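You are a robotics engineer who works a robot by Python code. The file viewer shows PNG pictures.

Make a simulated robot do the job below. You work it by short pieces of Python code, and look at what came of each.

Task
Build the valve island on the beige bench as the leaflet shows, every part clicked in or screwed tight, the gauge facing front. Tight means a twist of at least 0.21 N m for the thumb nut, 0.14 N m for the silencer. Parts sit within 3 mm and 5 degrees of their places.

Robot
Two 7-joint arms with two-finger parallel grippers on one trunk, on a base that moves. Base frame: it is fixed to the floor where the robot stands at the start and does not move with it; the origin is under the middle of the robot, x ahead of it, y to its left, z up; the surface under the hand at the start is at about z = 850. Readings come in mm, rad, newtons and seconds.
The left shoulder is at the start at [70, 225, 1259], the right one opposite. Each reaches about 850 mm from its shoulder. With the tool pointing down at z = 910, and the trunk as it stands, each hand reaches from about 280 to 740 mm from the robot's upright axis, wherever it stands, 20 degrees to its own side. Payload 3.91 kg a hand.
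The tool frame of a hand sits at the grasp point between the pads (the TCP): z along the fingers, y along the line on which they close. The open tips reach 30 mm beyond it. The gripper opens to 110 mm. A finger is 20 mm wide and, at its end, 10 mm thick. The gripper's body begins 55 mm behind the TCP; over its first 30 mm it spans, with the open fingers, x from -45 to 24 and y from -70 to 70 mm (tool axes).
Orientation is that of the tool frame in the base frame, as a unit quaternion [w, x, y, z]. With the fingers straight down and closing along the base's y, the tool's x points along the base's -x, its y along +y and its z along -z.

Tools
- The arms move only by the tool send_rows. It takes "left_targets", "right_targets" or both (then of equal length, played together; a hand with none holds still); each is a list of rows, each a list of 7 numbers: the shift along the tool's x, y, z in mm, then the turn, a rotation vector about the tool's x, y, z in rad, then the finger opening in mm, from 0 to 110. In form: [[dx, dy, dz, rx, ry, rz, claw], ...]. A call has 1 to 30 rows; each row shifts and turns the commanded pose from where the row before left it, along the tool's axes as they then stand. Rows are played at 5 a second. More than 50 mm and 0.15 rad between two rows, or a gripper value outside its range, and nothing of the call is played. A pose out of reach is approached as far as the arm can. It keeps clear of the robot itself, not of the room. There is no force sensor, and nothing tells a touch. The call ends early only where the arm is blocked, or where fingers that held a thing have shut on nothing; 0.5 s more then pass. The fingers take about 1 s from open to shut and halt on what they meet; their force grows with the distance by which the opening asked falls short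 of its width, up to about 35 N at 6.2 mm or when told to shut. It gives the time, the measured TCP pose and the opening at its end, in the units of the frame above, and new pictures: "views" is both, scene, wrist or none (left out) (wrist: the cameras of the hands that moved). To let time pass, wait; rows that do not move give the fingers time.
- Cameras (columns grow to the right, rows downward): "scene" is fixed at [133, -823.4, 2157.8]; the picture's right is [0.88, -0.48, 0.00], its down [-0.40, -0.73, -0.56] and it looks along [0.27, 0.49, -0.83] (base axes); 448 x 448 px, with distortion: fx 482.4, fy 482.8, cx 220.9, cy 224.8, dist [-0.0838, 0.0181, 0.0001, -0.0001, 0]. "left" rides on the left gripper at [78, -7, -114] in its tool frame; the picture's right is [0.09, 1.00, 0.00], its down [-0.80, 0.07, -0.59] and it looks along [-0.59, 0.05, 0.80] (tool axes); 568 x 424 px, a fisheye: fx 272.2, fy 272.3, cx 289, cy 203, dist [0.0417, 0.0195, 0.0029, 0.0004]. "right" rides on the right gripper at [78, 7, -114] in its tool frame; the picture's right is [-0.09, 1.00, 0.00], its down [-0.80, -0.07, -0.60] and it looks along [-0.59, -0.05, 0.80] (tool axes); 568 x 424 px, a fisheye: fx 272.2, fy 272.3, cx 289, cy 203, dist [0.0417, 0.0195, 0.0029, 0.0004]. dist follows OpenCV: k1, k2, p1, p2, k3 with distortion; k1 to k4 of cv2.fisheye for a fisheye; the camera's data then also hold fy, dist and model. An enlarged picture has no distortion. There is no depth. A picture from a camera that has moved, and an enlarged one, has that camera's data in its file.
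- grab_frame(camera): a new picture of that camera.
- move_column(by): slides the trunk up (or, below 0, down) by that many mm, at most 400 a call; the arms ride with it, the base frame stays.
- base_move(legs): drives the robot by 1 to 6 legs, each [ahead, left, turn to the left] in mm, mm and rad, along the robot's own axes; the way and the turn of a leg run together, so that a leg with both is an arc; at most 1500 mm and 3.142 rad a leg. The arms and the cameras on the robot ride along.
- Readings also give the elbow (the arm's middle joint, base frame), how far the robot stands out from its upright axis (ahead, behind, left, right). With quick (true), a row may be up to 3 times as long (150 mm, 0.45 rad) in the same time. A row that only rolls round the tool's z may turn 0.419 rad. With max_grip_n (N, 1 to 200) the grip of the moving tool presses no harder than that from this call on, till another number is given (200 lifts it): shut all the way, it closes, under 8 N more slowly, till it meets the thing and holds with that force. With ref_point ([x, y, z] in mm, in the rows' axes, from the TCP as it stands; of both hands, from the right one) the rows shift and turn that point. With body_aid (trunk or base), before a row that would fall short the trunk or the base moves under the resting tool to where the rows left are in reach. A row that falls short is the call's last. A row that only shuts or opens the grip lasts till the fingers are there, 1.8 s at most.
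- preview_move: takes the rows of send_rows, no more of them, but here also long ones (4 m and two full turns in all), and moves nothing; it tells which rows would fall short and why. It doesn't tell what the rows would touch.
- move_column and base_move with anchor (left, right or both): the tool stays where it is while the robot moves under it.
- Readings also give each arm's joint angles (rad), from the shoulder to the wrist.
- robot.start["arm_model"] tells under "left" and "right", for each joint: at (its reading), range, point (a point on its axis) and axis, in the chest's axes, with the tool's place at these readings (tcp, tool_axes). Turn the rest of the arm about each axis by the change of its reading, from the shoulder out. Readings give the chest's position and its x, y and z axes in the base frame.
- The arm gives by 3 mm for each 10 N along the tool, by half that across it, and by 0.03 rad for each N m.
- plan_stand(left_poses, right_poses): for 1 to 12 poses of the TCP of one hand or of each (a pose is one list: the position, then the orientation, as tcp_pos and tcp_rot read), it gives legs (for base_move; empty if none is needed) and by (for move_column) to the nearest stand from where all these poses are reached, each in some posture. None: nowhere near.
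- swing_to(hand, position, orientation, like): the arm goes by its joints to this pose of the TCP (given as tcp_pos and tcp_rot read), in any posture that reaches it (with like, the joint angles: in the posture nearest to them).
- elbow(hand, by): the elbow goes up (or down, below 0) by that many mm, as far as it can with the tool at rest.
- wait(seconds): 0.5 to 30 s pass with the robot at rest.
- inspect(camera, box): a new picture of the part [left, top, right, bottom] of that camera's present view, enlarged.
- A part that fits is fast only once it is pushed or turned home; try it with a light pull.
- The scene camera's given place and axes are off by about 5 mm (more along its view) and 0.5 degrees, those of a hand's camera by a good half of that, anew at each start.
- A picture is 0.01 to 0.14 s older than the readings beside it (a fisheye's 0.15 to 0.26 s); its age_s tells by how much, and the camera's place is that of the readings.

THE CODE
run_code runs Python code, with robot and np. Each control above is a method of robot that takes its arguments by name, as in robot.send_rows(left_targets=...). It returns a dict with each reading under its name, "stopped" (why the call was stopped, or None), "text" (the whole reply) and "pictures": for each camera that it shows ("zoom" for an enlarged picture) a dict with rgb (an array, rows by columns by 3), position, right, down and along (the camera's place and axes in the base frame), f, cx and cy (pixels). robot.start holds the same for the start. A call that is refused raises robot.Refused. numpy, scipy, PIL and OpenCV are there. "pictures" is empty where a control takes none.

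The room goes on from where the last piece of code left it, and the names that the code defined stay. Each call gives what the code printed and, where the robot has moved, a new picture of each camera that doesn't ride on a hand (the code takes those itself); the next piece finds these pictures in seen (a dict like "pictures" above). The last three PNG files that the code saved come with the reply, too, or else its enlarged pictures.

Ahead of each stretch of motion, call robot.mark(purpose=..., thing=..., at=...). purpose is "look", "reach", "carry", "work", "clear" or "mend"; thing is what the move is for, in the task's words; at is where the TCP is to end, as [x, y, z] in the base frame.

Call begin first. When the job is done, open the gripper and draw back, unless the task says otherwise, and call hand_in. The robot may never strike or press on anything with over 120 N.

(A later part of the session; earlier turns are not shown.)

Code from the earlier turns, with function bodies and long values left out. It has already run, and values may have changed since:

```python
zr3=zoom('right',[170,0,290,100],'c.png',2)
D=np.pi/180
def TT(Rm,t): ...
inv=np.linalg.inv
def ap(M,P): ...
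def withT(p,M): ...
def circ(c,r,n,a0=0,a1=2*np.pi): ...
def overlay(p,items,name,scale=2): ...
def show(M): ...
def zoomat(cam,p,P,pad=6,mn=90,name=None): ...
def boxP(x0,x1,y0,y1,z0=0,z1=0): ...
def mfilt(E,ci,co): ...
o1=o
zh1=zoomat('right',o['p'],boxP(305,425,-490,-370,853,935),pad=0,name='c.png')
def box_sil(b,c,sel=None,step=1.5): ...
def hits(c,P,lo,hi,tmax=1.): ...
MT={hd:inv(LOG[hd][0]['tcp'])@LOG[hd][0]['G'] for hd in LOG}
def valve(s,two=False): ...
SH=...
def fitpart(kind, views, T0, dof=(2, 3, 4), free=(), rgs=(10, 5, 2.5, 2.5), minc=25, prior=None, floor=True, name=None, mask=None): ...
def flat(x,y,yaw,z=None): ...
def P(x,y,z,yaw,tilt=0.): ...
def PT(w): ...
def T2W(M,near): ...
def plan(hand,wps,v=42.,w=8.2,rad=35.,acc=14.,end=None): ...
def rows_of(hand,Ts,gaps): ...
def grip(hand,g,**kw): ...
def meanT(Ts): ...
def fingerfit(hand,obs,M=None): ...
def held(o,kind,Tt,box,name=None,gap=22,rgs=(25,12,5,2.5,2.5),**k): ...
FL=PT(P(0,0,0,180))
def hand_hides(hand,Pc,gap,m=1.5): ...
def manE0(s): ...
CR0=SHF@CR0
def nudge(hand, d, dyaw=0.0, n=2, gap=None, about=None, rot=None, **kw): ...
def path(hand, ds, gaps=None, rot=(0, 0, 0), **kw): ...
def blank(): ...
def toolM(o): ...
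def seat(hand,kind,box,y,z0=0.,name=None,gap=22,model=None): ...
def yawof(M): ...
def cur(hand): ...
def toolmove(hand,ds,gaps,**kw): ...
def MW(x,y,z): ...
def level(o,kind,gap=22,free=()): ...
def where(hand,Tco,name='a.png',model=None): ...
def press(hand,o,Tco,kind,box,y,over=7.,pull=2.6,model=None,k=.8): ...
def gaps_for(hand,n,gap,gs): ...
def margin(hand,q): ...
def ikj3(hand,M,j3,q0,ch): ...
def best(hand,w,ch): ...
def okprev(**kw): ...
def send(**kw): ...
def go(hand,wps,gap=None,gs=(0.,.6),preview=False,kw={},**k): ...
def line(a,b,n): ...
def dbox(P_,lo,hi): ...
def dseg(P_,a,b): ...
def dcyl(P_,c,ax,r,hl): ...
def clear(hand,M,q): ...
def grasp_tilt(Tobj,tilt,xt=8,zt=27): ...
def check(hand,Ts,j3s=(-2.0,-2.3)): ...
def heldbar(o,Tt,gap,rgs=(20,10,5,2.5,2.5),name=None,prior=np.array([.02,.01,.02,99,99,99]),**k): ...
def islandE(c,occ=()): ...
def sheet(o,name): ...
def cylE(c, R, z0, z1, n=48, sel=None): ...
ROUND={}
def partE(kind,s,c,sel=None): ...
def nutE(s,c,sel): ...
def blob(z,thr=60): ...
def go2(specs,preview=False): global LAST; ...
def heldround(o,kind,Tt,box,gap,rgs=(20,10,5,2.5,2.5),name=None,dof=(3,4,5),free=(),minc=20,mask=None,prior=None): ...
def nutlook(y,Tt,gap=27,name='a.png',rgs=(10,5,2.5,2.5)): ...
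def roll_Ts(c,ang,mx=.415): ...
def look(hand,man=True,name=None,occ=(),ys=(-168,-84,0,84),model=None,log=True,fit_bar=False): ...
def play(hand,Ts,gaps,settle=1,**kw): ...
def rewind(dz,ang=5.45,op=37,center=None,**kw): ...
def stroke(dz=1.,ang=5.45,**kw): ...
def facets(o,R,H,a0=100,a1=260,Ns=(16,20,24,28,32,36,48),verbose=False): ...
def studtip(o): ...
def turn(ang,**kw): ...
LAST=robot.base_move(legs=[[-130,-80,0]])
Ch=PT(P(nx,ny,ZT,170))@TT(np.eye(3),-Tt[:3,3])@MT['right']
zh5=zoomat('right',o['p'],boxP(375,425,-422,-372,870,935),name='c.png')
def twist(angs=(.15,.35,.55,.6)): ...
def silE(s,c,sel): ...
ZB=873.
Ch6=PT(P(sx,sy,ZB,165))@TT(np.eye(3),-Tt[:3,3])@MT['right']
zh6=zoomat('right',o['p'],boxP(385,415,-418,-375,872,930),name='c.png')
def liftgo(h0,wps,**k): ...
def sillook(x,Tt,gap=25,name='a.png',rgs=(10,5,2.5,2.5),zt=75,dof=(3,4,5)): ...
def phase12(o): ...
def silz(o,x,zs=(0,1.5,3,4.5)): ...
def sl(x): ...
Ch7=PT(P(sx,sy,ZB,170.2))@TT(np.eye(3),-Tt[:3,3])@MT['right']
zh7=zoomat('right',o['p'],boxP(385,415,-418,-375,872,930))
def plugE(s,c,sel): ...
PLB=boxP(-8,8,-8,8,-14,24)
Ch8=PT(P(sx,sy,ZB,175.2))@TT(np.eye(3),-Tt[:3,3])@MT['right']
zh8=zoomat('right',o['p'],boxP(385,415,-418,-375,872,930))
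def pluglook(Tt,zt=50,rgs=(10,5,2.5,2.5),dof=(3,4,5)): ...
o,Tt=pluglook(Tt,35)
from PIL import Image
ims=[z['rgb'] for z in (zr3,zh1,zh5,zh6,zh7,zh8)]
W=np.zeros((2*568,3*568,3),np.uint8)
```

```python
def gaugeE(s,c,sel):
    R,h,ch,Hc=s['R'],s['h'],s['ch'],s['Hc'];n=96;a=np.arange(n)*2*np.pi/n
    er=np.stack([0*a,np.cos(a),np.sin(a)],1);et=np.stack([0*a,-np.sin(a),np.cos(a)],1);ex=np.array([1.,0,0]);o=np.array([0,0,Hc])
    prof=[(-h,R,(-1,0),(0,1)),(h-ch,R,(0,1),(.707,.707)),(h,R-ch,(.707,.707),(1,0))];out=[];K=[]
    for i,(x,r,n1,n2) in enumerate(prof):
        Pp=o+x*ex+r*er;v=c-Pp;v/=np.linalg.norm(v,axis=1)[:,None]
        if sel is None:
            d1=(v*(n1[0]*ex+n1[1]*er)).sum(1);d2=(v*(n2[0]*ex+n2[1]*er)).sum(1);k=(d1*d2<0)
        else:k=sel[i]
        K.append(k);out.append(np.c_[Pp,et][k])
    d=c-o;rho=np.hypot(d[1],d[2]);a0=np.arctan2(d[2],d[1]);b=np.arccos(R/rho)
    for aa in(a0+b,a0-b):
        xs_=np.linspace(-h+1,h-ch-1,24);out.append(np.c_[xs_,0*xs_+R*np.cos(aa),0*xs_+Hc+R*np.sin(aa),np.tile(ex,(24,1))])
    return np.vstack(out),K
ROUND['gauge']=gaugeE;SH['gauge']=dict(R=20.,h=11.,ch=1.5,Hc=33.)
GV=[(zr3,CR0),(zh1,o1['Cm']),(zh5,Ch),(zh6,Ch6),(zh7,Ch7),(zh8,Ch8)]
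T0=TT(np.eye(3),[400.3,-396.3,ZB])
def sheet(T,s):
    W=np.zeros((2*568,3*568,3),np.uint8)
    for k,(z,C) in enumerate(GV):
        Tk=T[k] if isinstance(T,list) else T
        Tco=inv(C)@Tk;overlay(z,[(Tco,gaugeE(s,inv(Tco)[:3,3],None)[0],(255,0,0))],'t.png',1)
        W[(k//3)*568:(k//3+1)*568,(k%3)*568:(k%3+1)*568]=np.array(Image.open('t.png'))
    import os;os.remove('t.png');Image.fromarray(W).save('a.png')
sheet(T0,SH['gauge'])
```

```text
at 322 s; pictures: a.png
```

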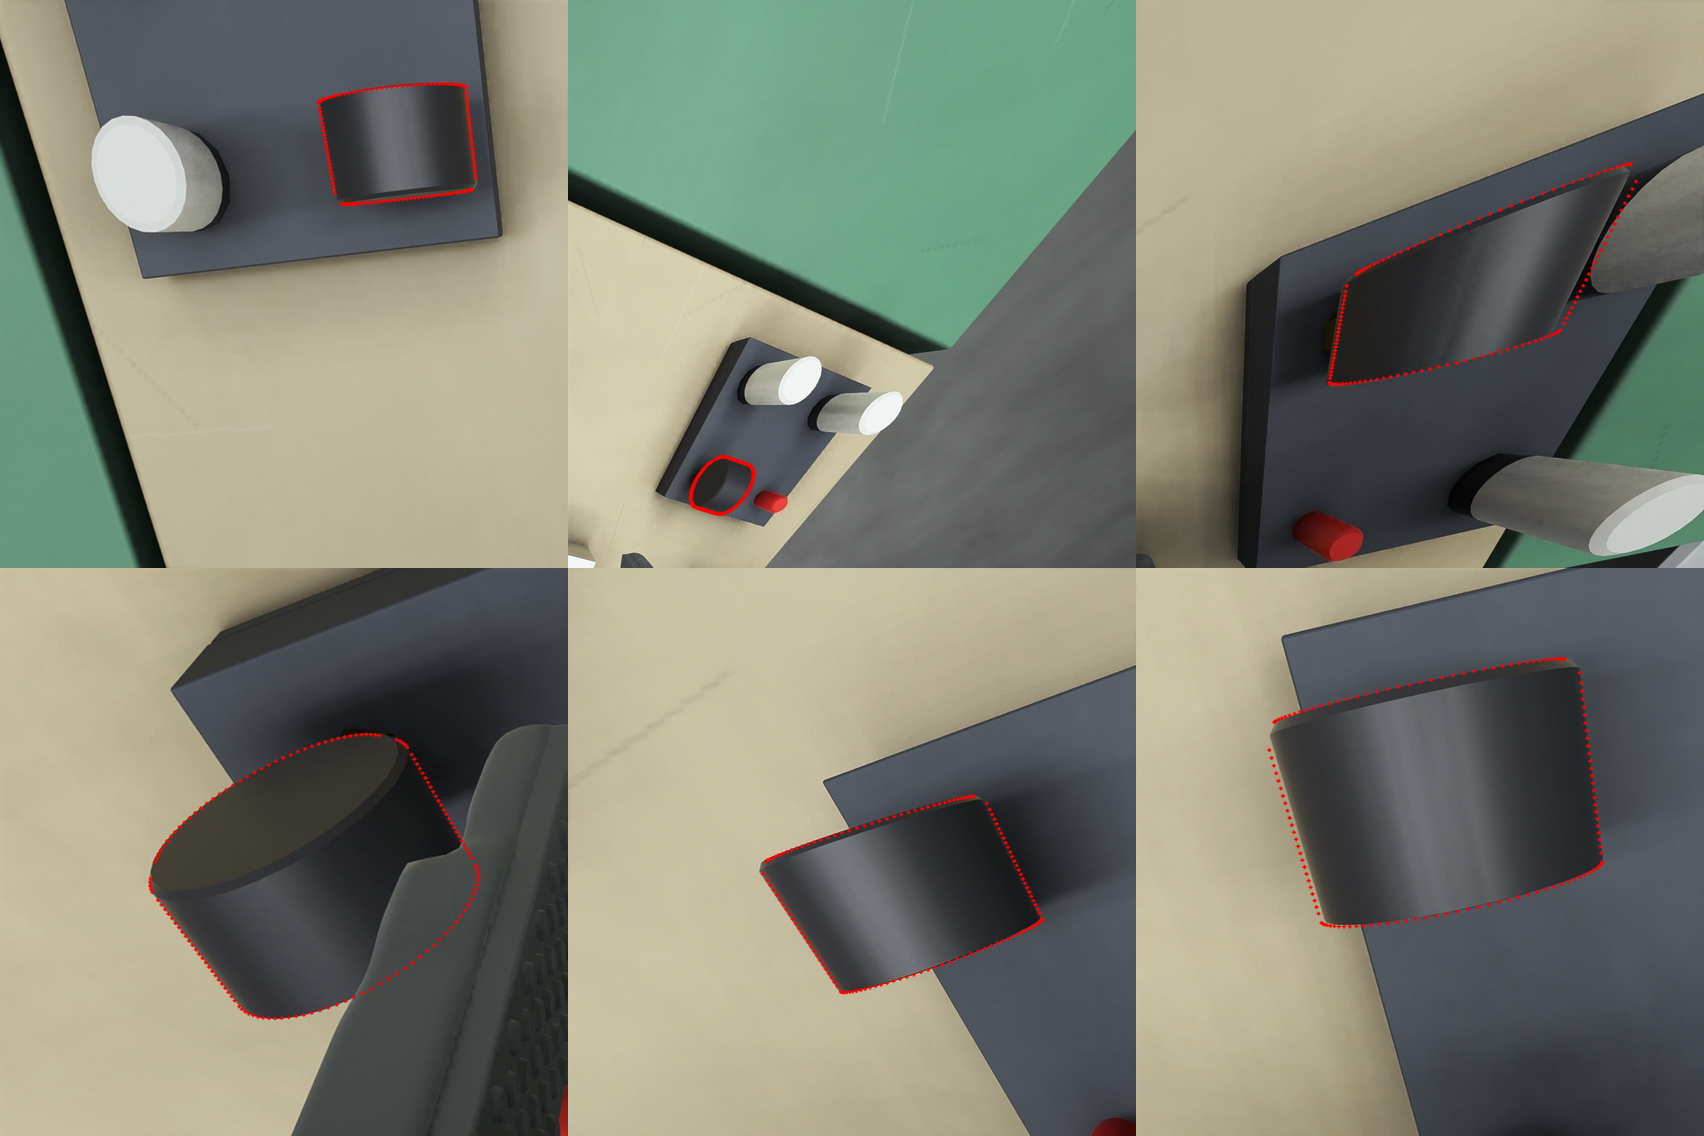

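```python
vs=[(z,C,None,0) for z,C in GV];vs[3]=(zh6,Ch6,'right',44)
Tg,sg=fitpart('gauge',vs,T0,dof=(2,3,4),free=('R','h','ch','Hc'),rgs=(8,5,4,3),minc=10,floor=False)
for v in vs:
    fitpart('gauge',[v],T0,dof=(2,3,4,5),rgs=(8,5,3,2.5),minc=10,floor=False)
for v in vs[3:]:
    fitpart('gauge',[v],T0,dof=(1,2,3,4,5),free=('h',),rgs=(8,5,3,2.5),minc=10,floor=False)
print(cur('right'))
print(MW(27,145,0))
```

```text
gauge n [125, 132, 105, 81, 106, 103] med 0.41 in 0.63 [ 400.29 -396.14  873.      0.      0.      0.32] {'R': 20.19, 'h': 10.99, 'ch': 1.6, 'Hc': 32.47}
gauge n [134] med 0.42 in 0.59 [ 399.64 -397.    867.08    0.      0.      0.41] {}
gauge n [131] med 0.25 in 0.99 [ 399.59 -396.37  871.17    0.      0.      0.21] {}
gauge n [111] med 0.08 in 0.96 [ 400.33 -395.8   872.04    0.      0.      0.49] {}
gauge n [81] med 0.13 in 0.88 [ 400.7  -396.84  873.72    0.      0.      0.26] {}
gauge n [108] med 0.1 in 0.88 [ 400.43 -396.49  873.72    0.      0.      0.4 ] {}
gauge n [130] med 0.39 in 0.96 [ 400.33 -396.47  871.61    0.      0.      0.12] {}
gauge n [81] med 0.11 in 1.0 [ 399.87 -396.2   872.84   -0.      0.79    0.82] {'h': 11.25}
gauge n [107] med 0.12 in 0.99 [ 400.68 -395.87  872.85    0.     -0.35    0.28] {'h': 11.1}
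gauge n [130] med 0.09 in 0.98 [ 400.31 -396.43  871.27   -0.     -0.03    0.12] {'h': 11.08}
[487.81  14.98 929.6  180.     0.  ]
[540.22  14.33 889.1 ]
at 322 s; pictures: none, as the robot has not moved
```

```python
robot.mark(purpose='clear',thing='red plug',at=[487.,15.,955.])
toolmove('right',[[0,0,2.7],[0,0,2.7]],[0,25],settle=0)
robot.mark(purpose='reach',thing='gauge',at=[401.,-395.,923.])
r=go('right',[P(487,15,975,180),P(410,-30,990,180),P(401,-395,990,180),P(401,-395,958,180)],gap=58,gs=(.3,.8),rad=30,kw=dict(settle=3))
GB=boxP(-12,12,-21,21,-15,53)
o=look('right',man=False,name='b.png')
zg=zoomat('right',o['p'],ap(Tg,GB),pad=14)
SH['gauge'].update(h=11.1,Hc=32.)
Tg1,_=fitpart('gauge',[(zg,o['C'],'right',58)],Tg,dof=(2,3,4,5),rgs=(20,10,5,2.5,2.5),minc=10,floor=False,name='a.png')
print('in tool',show(MT['right']@inv(o['C'])@Tg1))
```

```text
right [486.1  12.3 926.6] yaw,tx,ty [-179.66   -0.12    0.23] gap 25.4 q [ 1.44 -0.16 -1.99  1.13 -1.15  0.05 -0.24] el [ 396.5 -235.8 1306.9]
t 323.4 stopped None chest [  38.   -76.4 1352.9]
  rows 2 meas-cmd [-1.71 -2.68 -0.3 ] [-0.11 -0.23 -0.34]
right [ 403.7 -395.3  961.3] yaw,tx,ty [-179.66   -0.11   -0.  ] gap 58.4 q [ 1.66  1.24 -2.14  2.02 -1.11 -0.18 -0.83] el [ 221.4 -580.5 1356.1]
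t 328.0 stopped None chest [  37.5  -78.8 1353.1]
  rows 19 meas-cmd [ 2.7 -0.3  3.3] [-0.11  0.   -0.34]
gauge n [108] med 0.21 in 0.89 [ 400.61 -396.72  872.81    0.      0.      0.33] {}
in tool [  -3.38    0.52   88.31 -179.87    0.09    0.09]
at 328 s; pictures: scene, b.png, a.png
```

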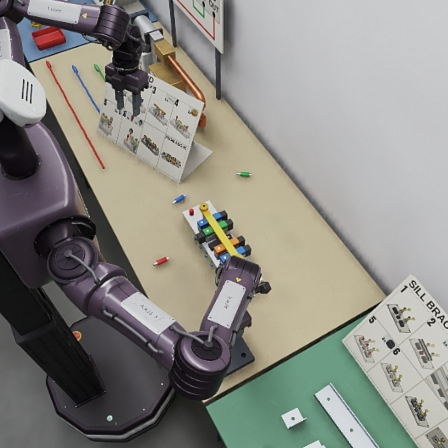

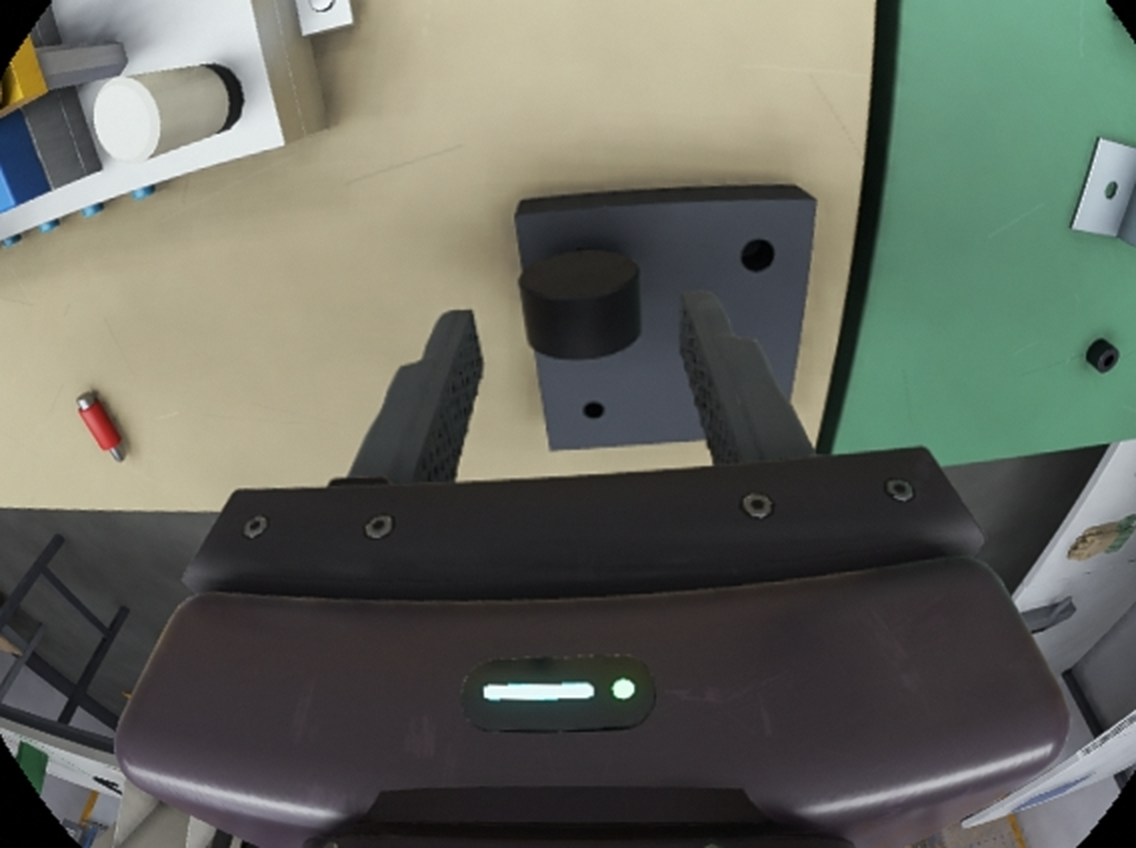

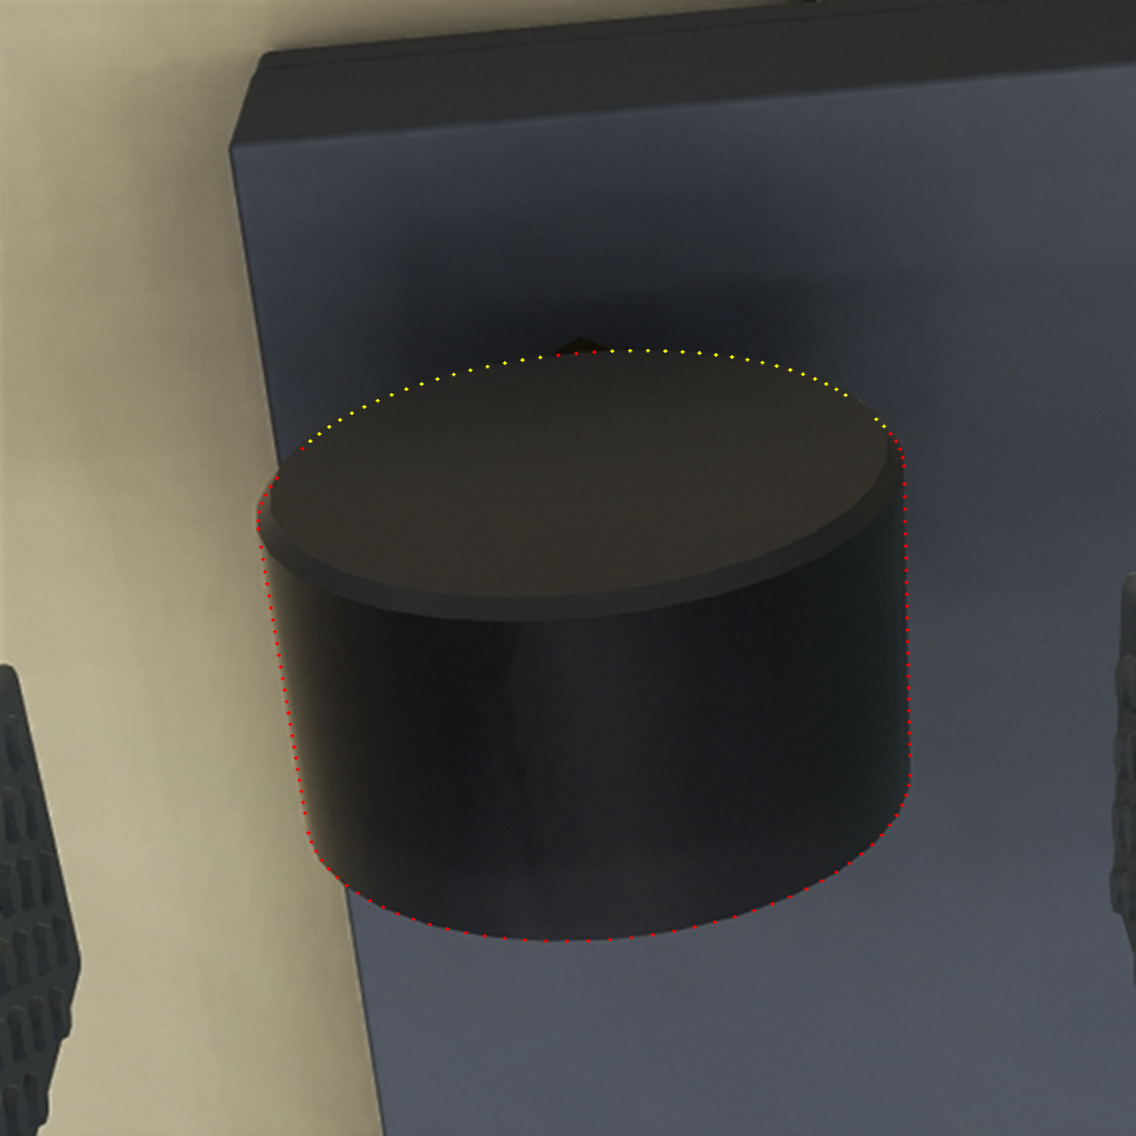

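```python
toolmove('right',[[-1.5,.3,5],[-2.8,.5,16],[-2.8,.5,29],[-2.8,.5,37],[-2.8,.5,39.5]],[58,56,54,52,52],settle=3)
o=look('right',man=False)
Tt=TT(FL if np.shape(FL)==(3,3) else FL[:3,:3],[0,0,48.5])
Tt=heldround(o,'gauge',Tt,GB,52,dof=(2,3,4,5),minc=10,name='a.png')
```

```text
right [ 399.9 -396.2  920.5] yaw,tx,ty [-179.66   -0.23    0.11] gap 52.3 q [ 1.56  1.19 -2.17  1.95 -1.   -0.22 -0.87] el [ 234.3 -575.6 1337.5]
t 329.7 stopped None chest [  37.4  -78.9 1353.1]
  rows 8 meas-cmd [ 1.7 -0.7  2. ] [-0.23 -0.11 -0.34]
gauge n [128] med 0.21 in 0.92 [  0.45  -0.04  47.15 180.    -0.22   0.  ] {}
at 330 s; pictures: scene, a.png
```

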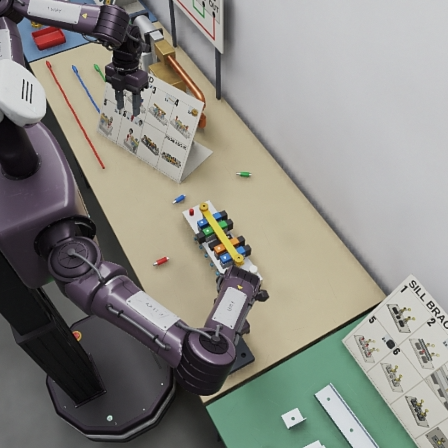

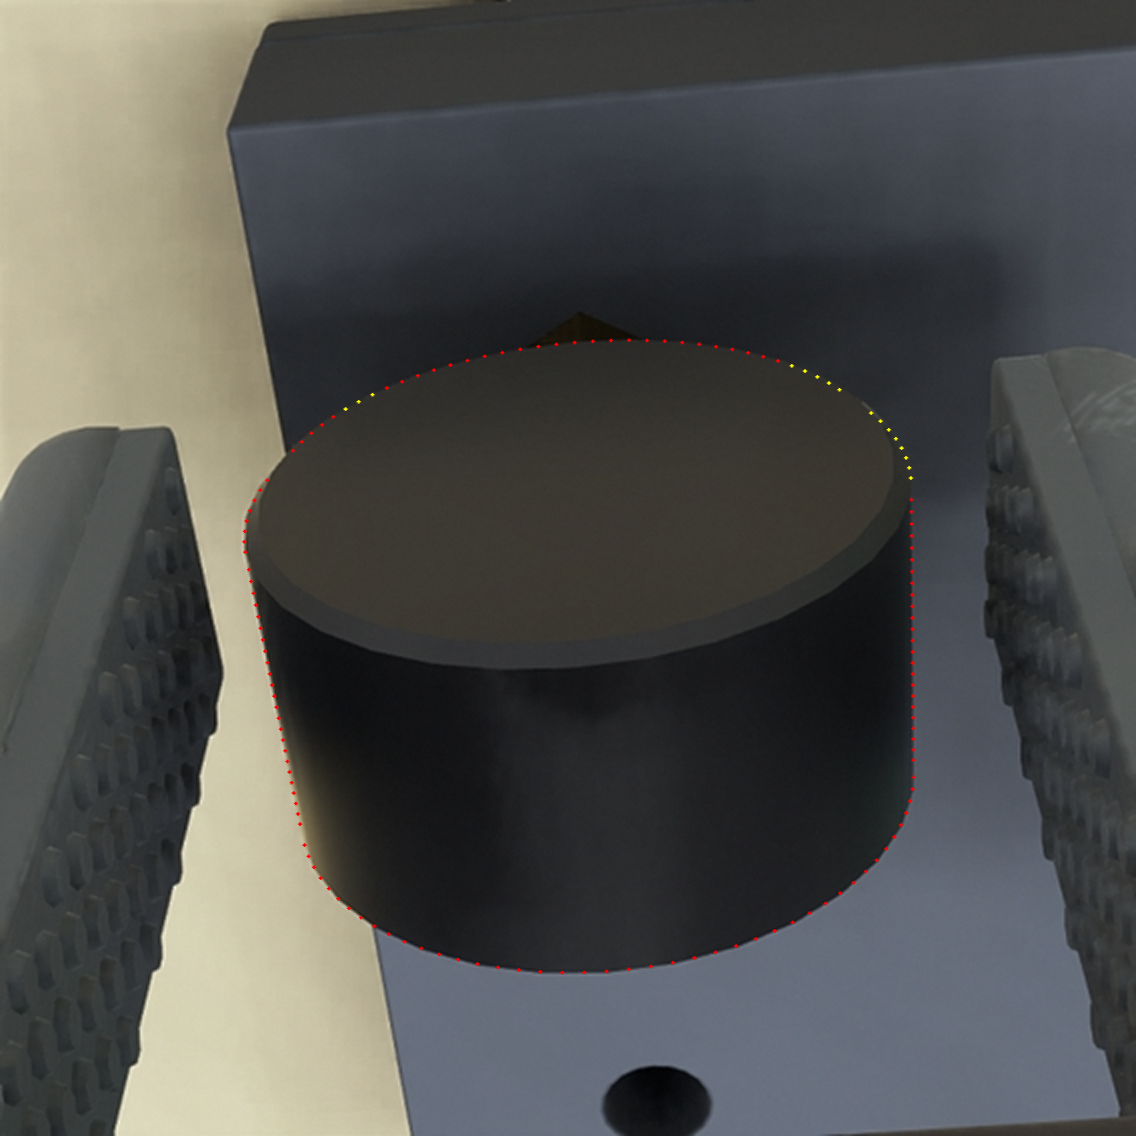

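```python
grip('right',0,settle=0)
o=look('right',man=False)
Tt=heldround(o,'gauge',Tt,GB,39,dof=(0+1,2,3,4,5),minc=10,rgs=(8,5,2.5,2.5));Tt0=Tt.copy();zgh=o['zp']
assert 34<LAST['right_finger_gap']<42
robot.mark(purpose='carry',thing='gauge',at=[float(v) for v in MW(27,145,47)])
r=liftgo((5,15,27),[P(402,-390,1042,180),P(544.5,15,1048,180),P(544.5,15,961,180)],rad=40)
def gaugelook(Tt,z0=0,rgs=(10,5,2.5,2.5),dof=(1,2,3,4,5)):
    o=look('right',occ=[([-36,136,0],[-18,154,25]),([12,122,z0+8],[44,168,z0+56]),([18,136,0],[38,154,z0+12])],ys=(-84,0,84))
    Tt=heldround(o,'gauge',Tt,GB,39,rgs=rgs,minc=8,dof=dof)
    print('  yaw',np.arctan2(o['Tmo'][1,0],o['Tmo'][0,0])/D)
    overlay(o['zp'],[(o['Tco'],partE('gauge',SH['gauge'],inv(o['Tco'])[:3,3])[0][::2],(0,255,0))],'a.png',2);return o,Tt
o,Tt=gaugelook(Tt,24)
```

```text
right [ 399.8 -396.5  920.9] yaw,tx,ty [-179.77   -0.34   -0.  ] gap 38.3 q [ 1.56  1.19 -2.17  1.95 -1.   -0.23 -0.87] el [ 234.3 -575.6 1337.5]
t 330.8 stopped None chest [  37.2  -78.8 1353.2]
  rows 1 meas-cmd [ 1.6 -1.   2.4] [-0.34  0.   -0.23]
gauge n [63] med 0.15 in 1.0 [  0.72  -0.05  47.69 180.     0.33   0.01] {}
right [548.1  12.8 961.9] yaw,tx,ty [-179.77   -0.23   -0.  ] gap 38.3 q [ 1.54 -0.25 -2.08  0.91 -1.14  0.27 -0.34] el [ 388.6 -209.5 1331.9]
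t 336.2 stopped None chest [  39.9  -76.4 1353.7]
  rows 23 meas-cmd [ 3.6 -2.2  0.9] [-0.23  0.   -0.23]
island n 395 med 0.28 in 0.84 seen [ 514.5  -131.72  889.48    0.02    0.12    0.44] tool-cmd [ 3.53 -1.08  0.36]
gauge n [72] med 0.21 in 1.0 [   0.71   -0.03   47.54 -180.     -0.19   -0.37] {}
  part in manifold [ 35.6  144.36  24.73] axis [0.13 0.25]
  yaw -0.3583241857088177
at 336 s; pictures: scene, a.png
```

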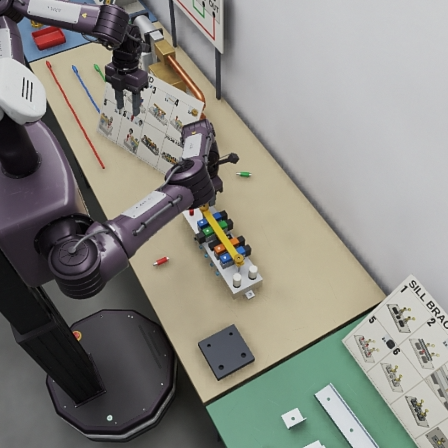

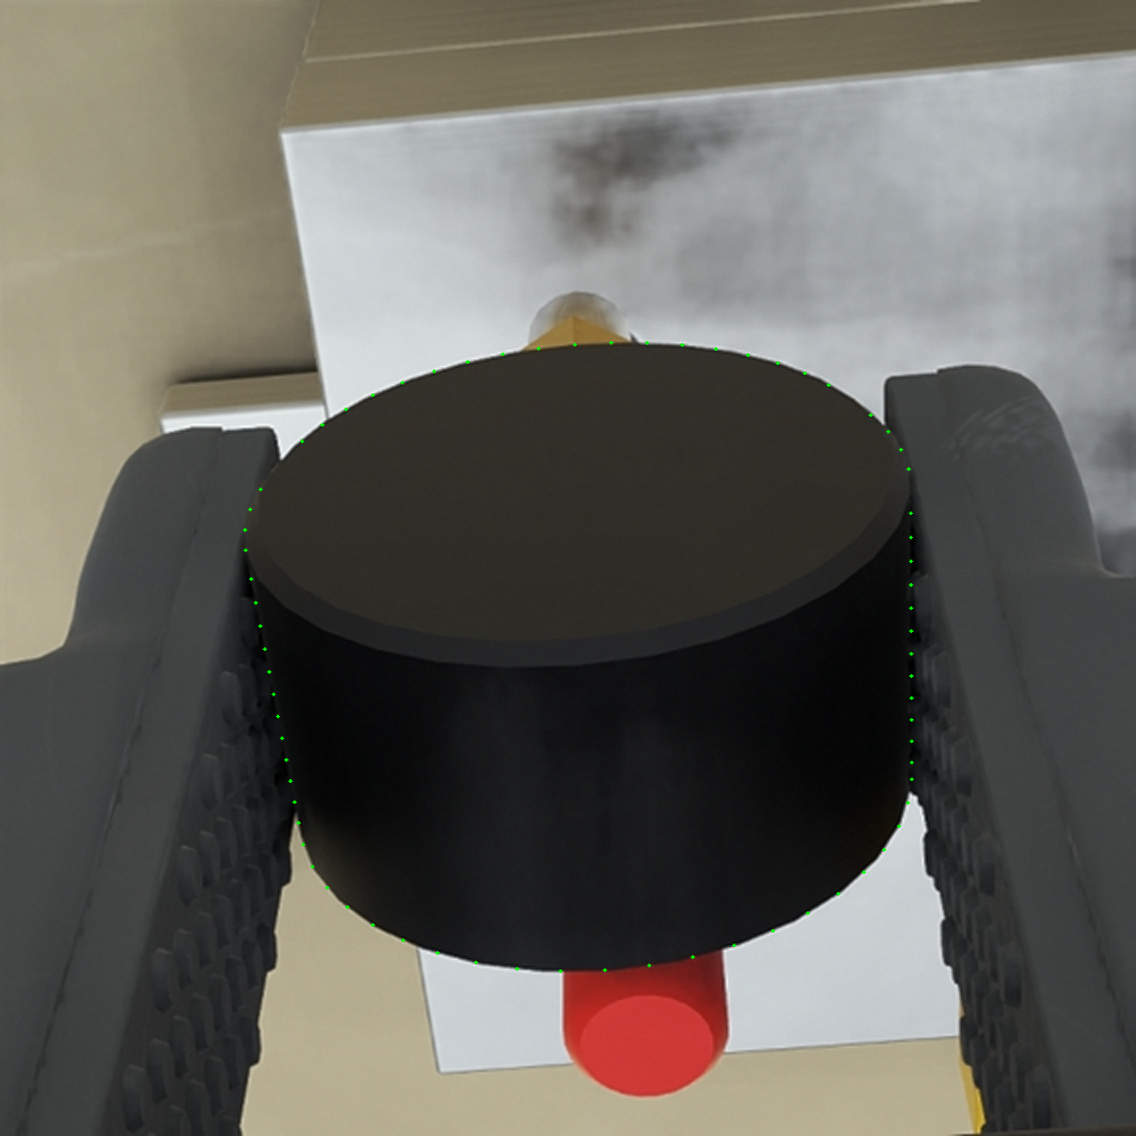

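```python
def stemview(o,name='a.png'):
    z=zoomat('right',withT(o['p'],MT['right']),ap(Tt,boxP(-8,14,-10,10,-18,4)),pad=4,mn=70)
    overlay(z,[(o['Tco'],circ([0,0,-14],4,48),(255,0,0)),(o['Tco'],np.array([[8.08,0,0],[4.04,7,0],[4.04,-7,0]]),(0,0,255)),(o['Tcm'],circ([27,145,0],4.65,48),(0,255,0))],name,2)
stemview(o)
overlay(o['zs'][-1],[(o['Tcm'],o['E'],(255,0,0)),(o['Tcm'],circ([-27,145,24.9],6,48),(0,255,0))],'b.png',2)
```

```text
at 336 s; pictures: a.png, b.png
```

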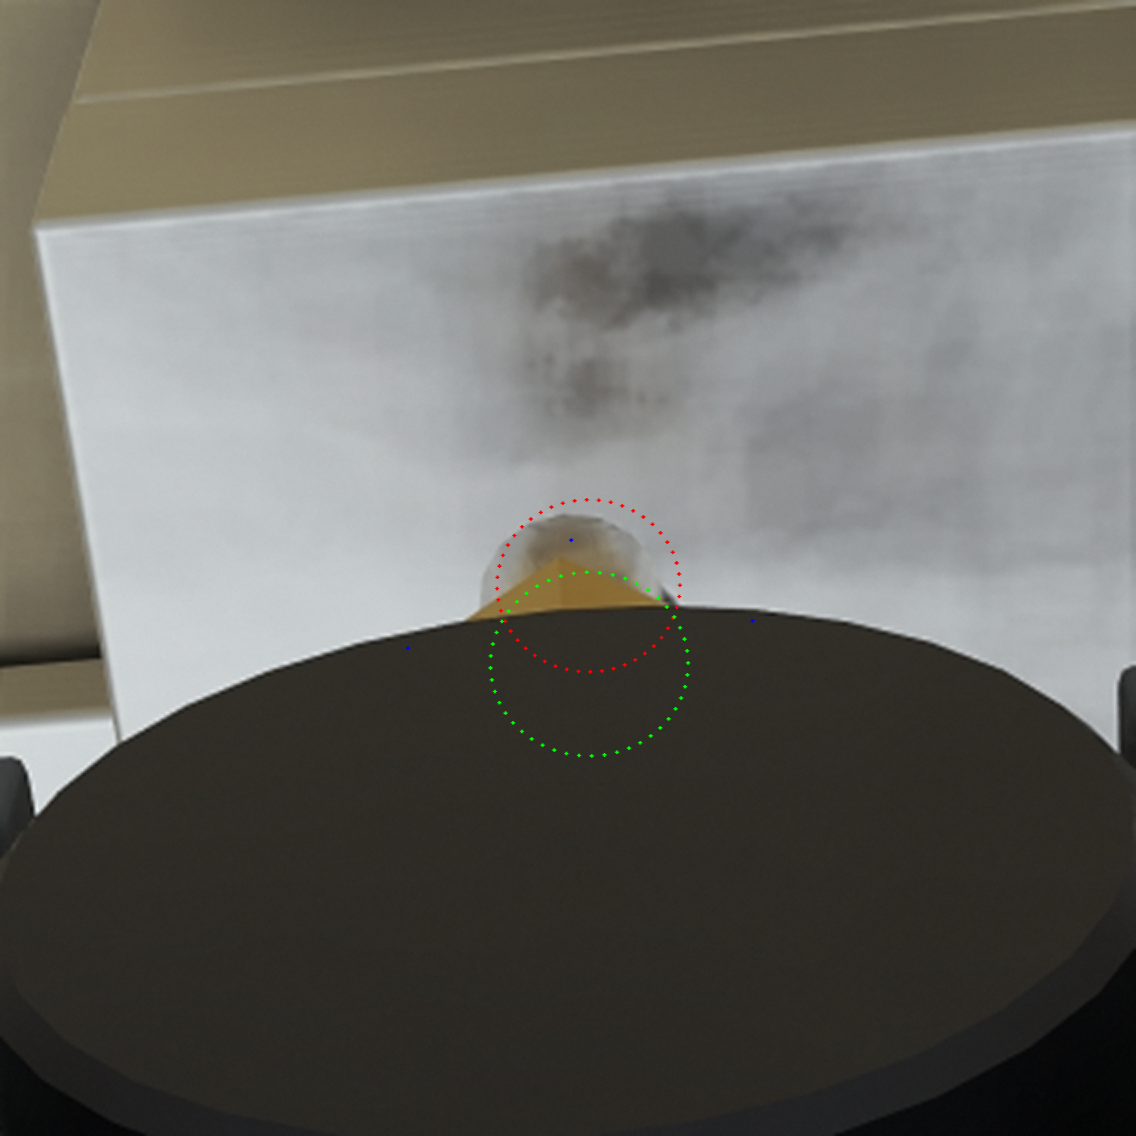

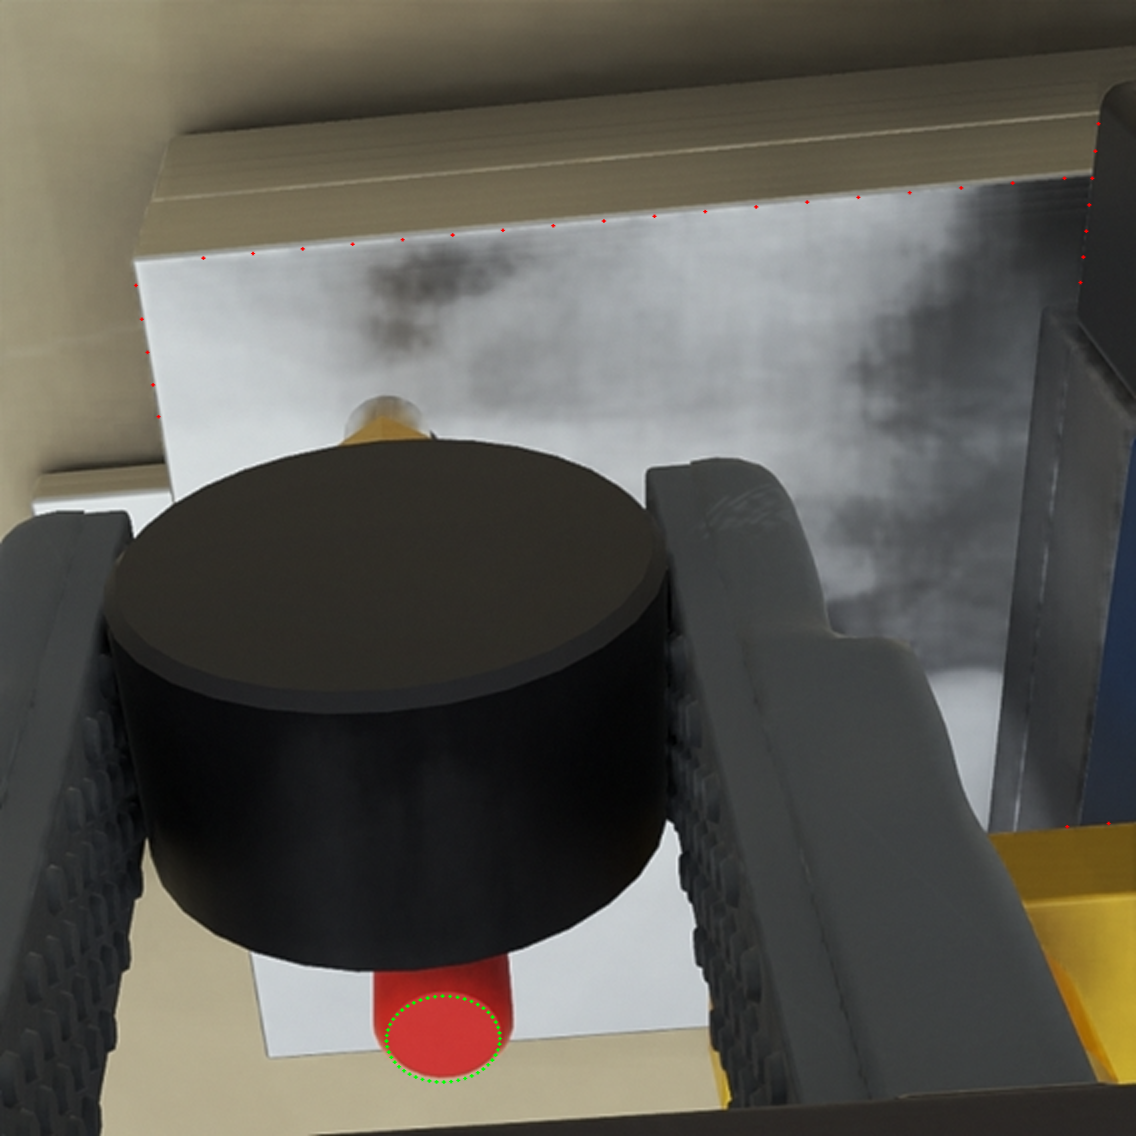

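```python
path('right',[[-3.5,0,-3],[-7.3,0,-7.5]],rot=(0,0,.3),settle=3)
o,Tt=gaugelook(Tt,17);stemview(o)
```

```text
right [537.5  12.5 953.8] yaw,tx,ty [-179.2    -0.35    0.23] gap 38.3 q [ 1.53 -0.24 -2.08  0.95 -1.14  0.24 -0.32] el [ 387.6 -213.6 1333. ]
t 337.3 stopped None chest [  39.8  -76.1 1353.7]
  rows 5 meas-cmd [ 0.3  -2.47  0.3 ] [-0.34 -0.23 -0.5 ]
island n 454 med 0.33 in 0.75 seen [ 514.25 -129.3   890.23    0.05   -0.13    0.47] tool-cmd [ 0.36 -3.44 -1.18]
gauge n [72] med 0.22 in 1.0 [   0.71   -0.02   47.5  -180.     -0.19   -0.43] {}
  part in manifold [ 24.77 141.88  15.71] axis [0.6  0.43]
  yaw 0.16153001680937418
at 337 s; pictures: scene, a.png
```

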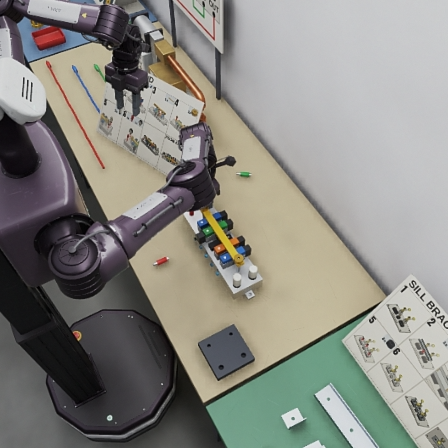

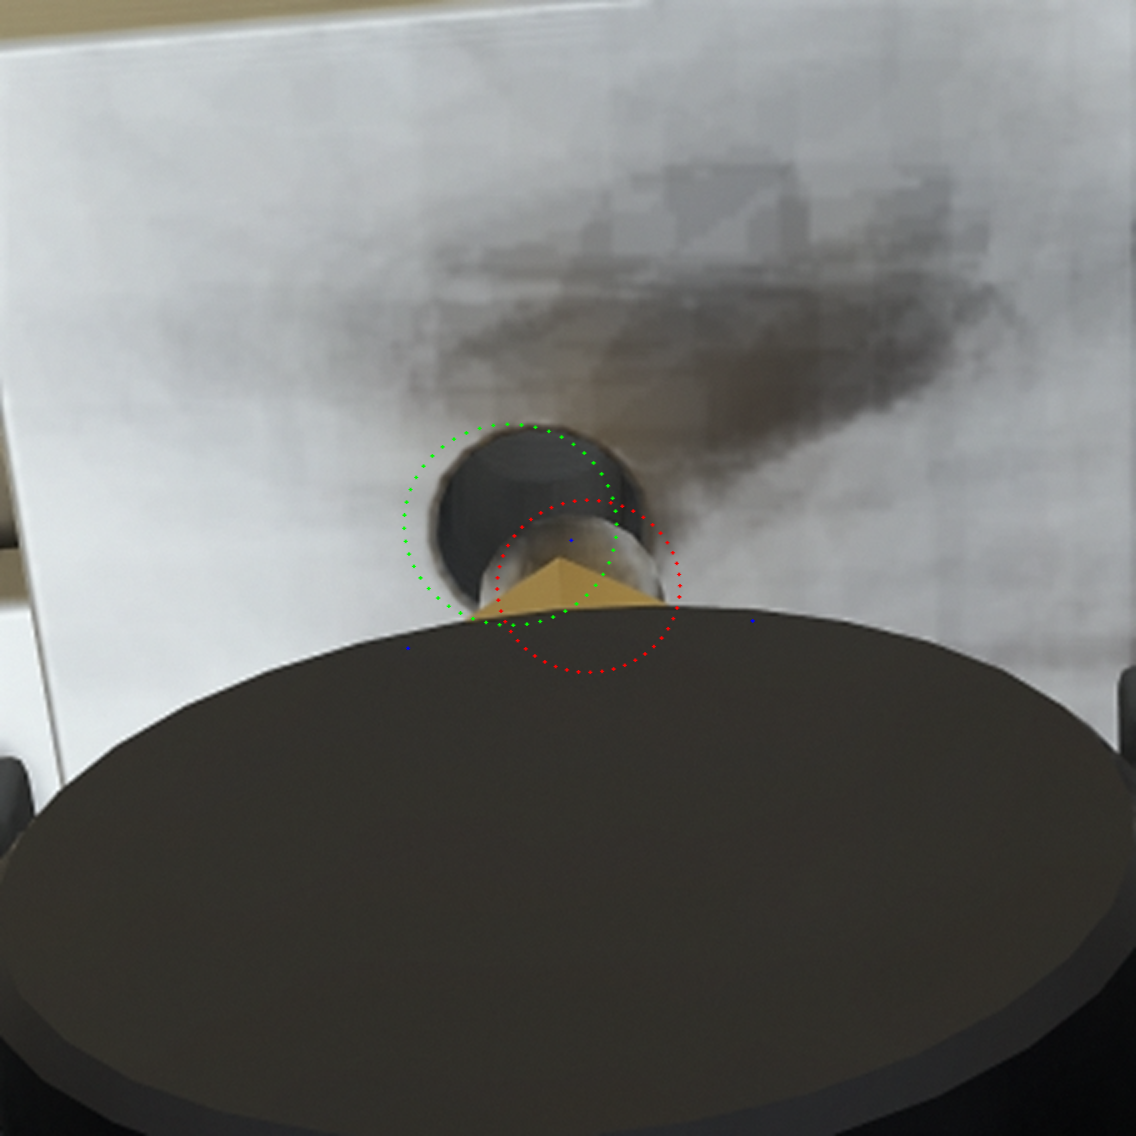

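```python
z=zoomat('right',withT(o['p'],MT['right']),ap(Tt,boxP(-8,14,-10,10,-18,4)),pad=4,mn=70)
def hitz(z,Tco,uv,zz):
    u,v=(np.array(uv)+.5)/2-.5;d=np.array([(u-z['cx'])/z['f'],(v-z['cy'])/z['f'],1]);Ti=inv(Tco);d=Ti[:3,:3]@d;c=Ti[:3,3];return c+d*(zz-c[2])/d[2]
for zz in(-15.7,-16.7):
    print('hole L,R,top',[hitz(z,o['Tco'],uv,zz) for uv in((430,525),(651,520),(535,423))])
for zz in(-12,-13,-14):
    print('stem L,R,top',[hitz(z,o['Tco'],uv,zz) for uv in((481,600),(664,595),(570,515))])
```

```text
hole L,R,top [array([  2.72,   6.71, -15.7 ]), array([  2.13,  -2.94, -15.7 ]), array([  6.94,   1.71, -15.7 ])]
hole L,R,top [array([  2.31,   6.79, -16.7 ]), array([  1.71,  -2.92, -16.7 ]), array([  6.55,   1.75, -16.7 ])]
stem L,R,top [array([  0.65,   4.6 , -12.  ]), array([  0.21,  -3.32, -12.  ]), array([  4.18,   0.42, -12.  ])]
stem L,R,top [array([  0.22,   4.66, -13.  ]), array([ -0.22,  -3.3 , -13.  ]), array([  3.77,   0.46, -13.  ])]
stem L,R,top [array([ -0.21,   4.73, -14.  ]), array([ -0.66,  -3.28, -14.  ]), array([  3.36,   0.5 , -14.  ])]
at 337 s; pictures: 902_zoom.png
```

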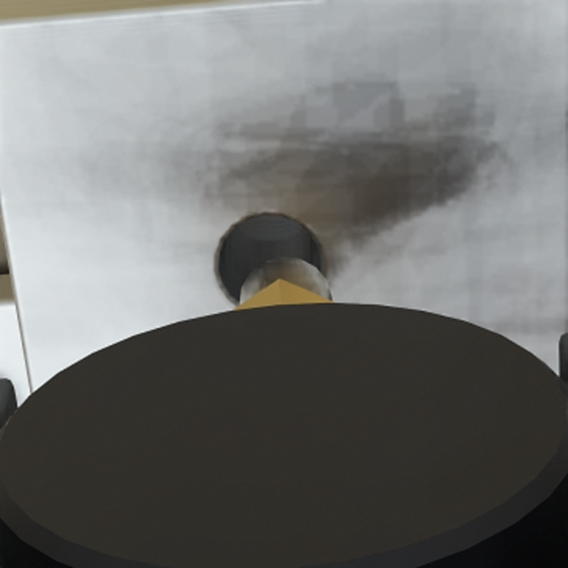

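```python
path('right',[[1.6,1.0,-.8]],settle=3)
o,Tt=gaugelook(Tt,15);stemview(o)
```

```text
right [537.5  14.  951.9] yaw,tx,ty [-179.2    -0.34    0.11] gap 38.3 q [ 1.52 -0.25 -2.08  0.94 -1.13  0.25 -0.33] el [ 391.4 -209.5 1329.5]
t 338.2 stopped None chest [  39.8  -76.2 1353.7]
  rows 4 meas-cmd [-1.3  -1.97 -0.8 ] [-0.34 -0.12 -0.5 ]
island n 412 med 0.26 in 0.87 seen [ 513.42 -131.32  889.31   -0.04    0.08    0.51] tool-cmd [-0.22 -1.8  -0.41]
gauge n [72] med 0.2 in 1.0 [   0.71   -0.03   47.51 -180.     -0.2    -0.43] {}
  part in manifold [ 26.03 144.58  15.68] axis [0.32 0.36]
  yaw 0.16871614645477734
at 338 s; pictures: scene, a.png
```

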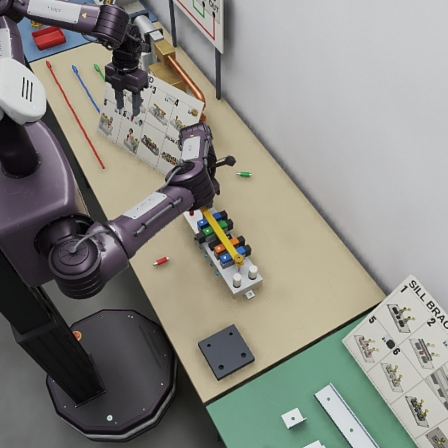

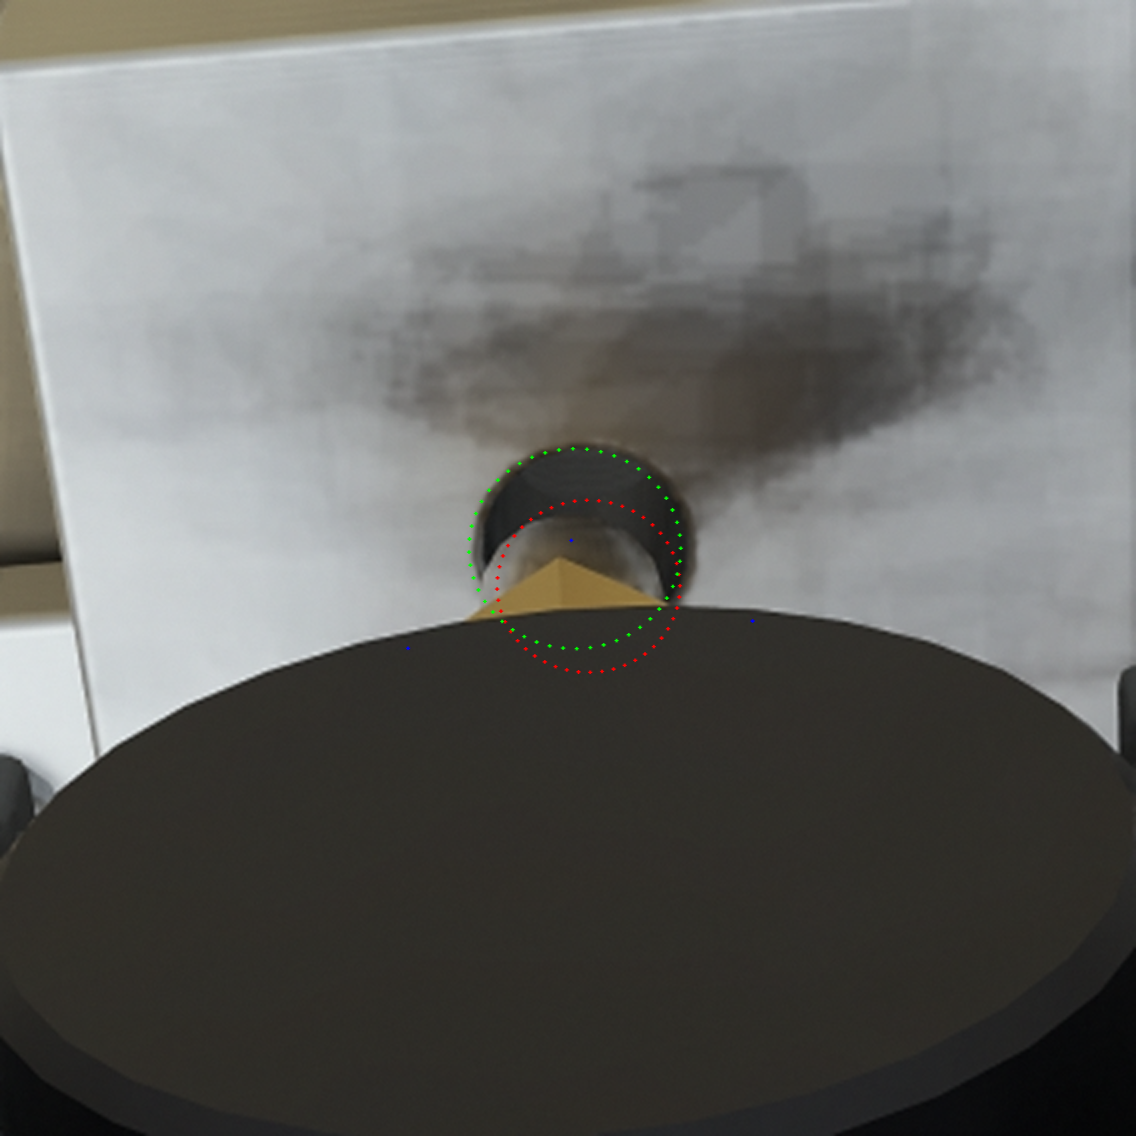

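```python
robot.mark(purpose='work',thing='gauge',at=[float(v) for v in MW(27,145,47)])
path('right',[[1.3,-.4,-.5],[1.3,-.4,-2],[1.3,-.4,-4.5],[1.3,-.4,-7.5]],settle=3)
o,Tt=gaugelook(Tt,8);stemview(o)
```

```text
right [539.   13.6 945.4] yaw,tx,ty [-179.2    -0.34    0.11] gap 38.3 q [ 1.51 -0.25 -2.09  0.92 -1.12  0.25 -0.34] el [ 391.2 -210.3 1327.4]
t 339.7 stopped None chest [  39.8  -76.1 1353.7]
  rows 7 meas-cmd [-1.1  -1.98  0.2 ] [-0.34 -0.12 -0.5 ]
island n 355 med 0.23 in 0.86 seen [ 513.33 -130.4   890.18   -0.04    0.13    0.46] tool-cmd [-0.32 -2.57 -0.75]
gauge n [70] med 0.21 in 0.99 [   0.72   -0.03   47.52 -180.     -0.21   -0.38] {}
  part in manifold [ 27.24 143.43   7.83] axis [0.27 0.34]
  yaw 0.13781641413115395
at 340 s; pictures: scene, a.png
```

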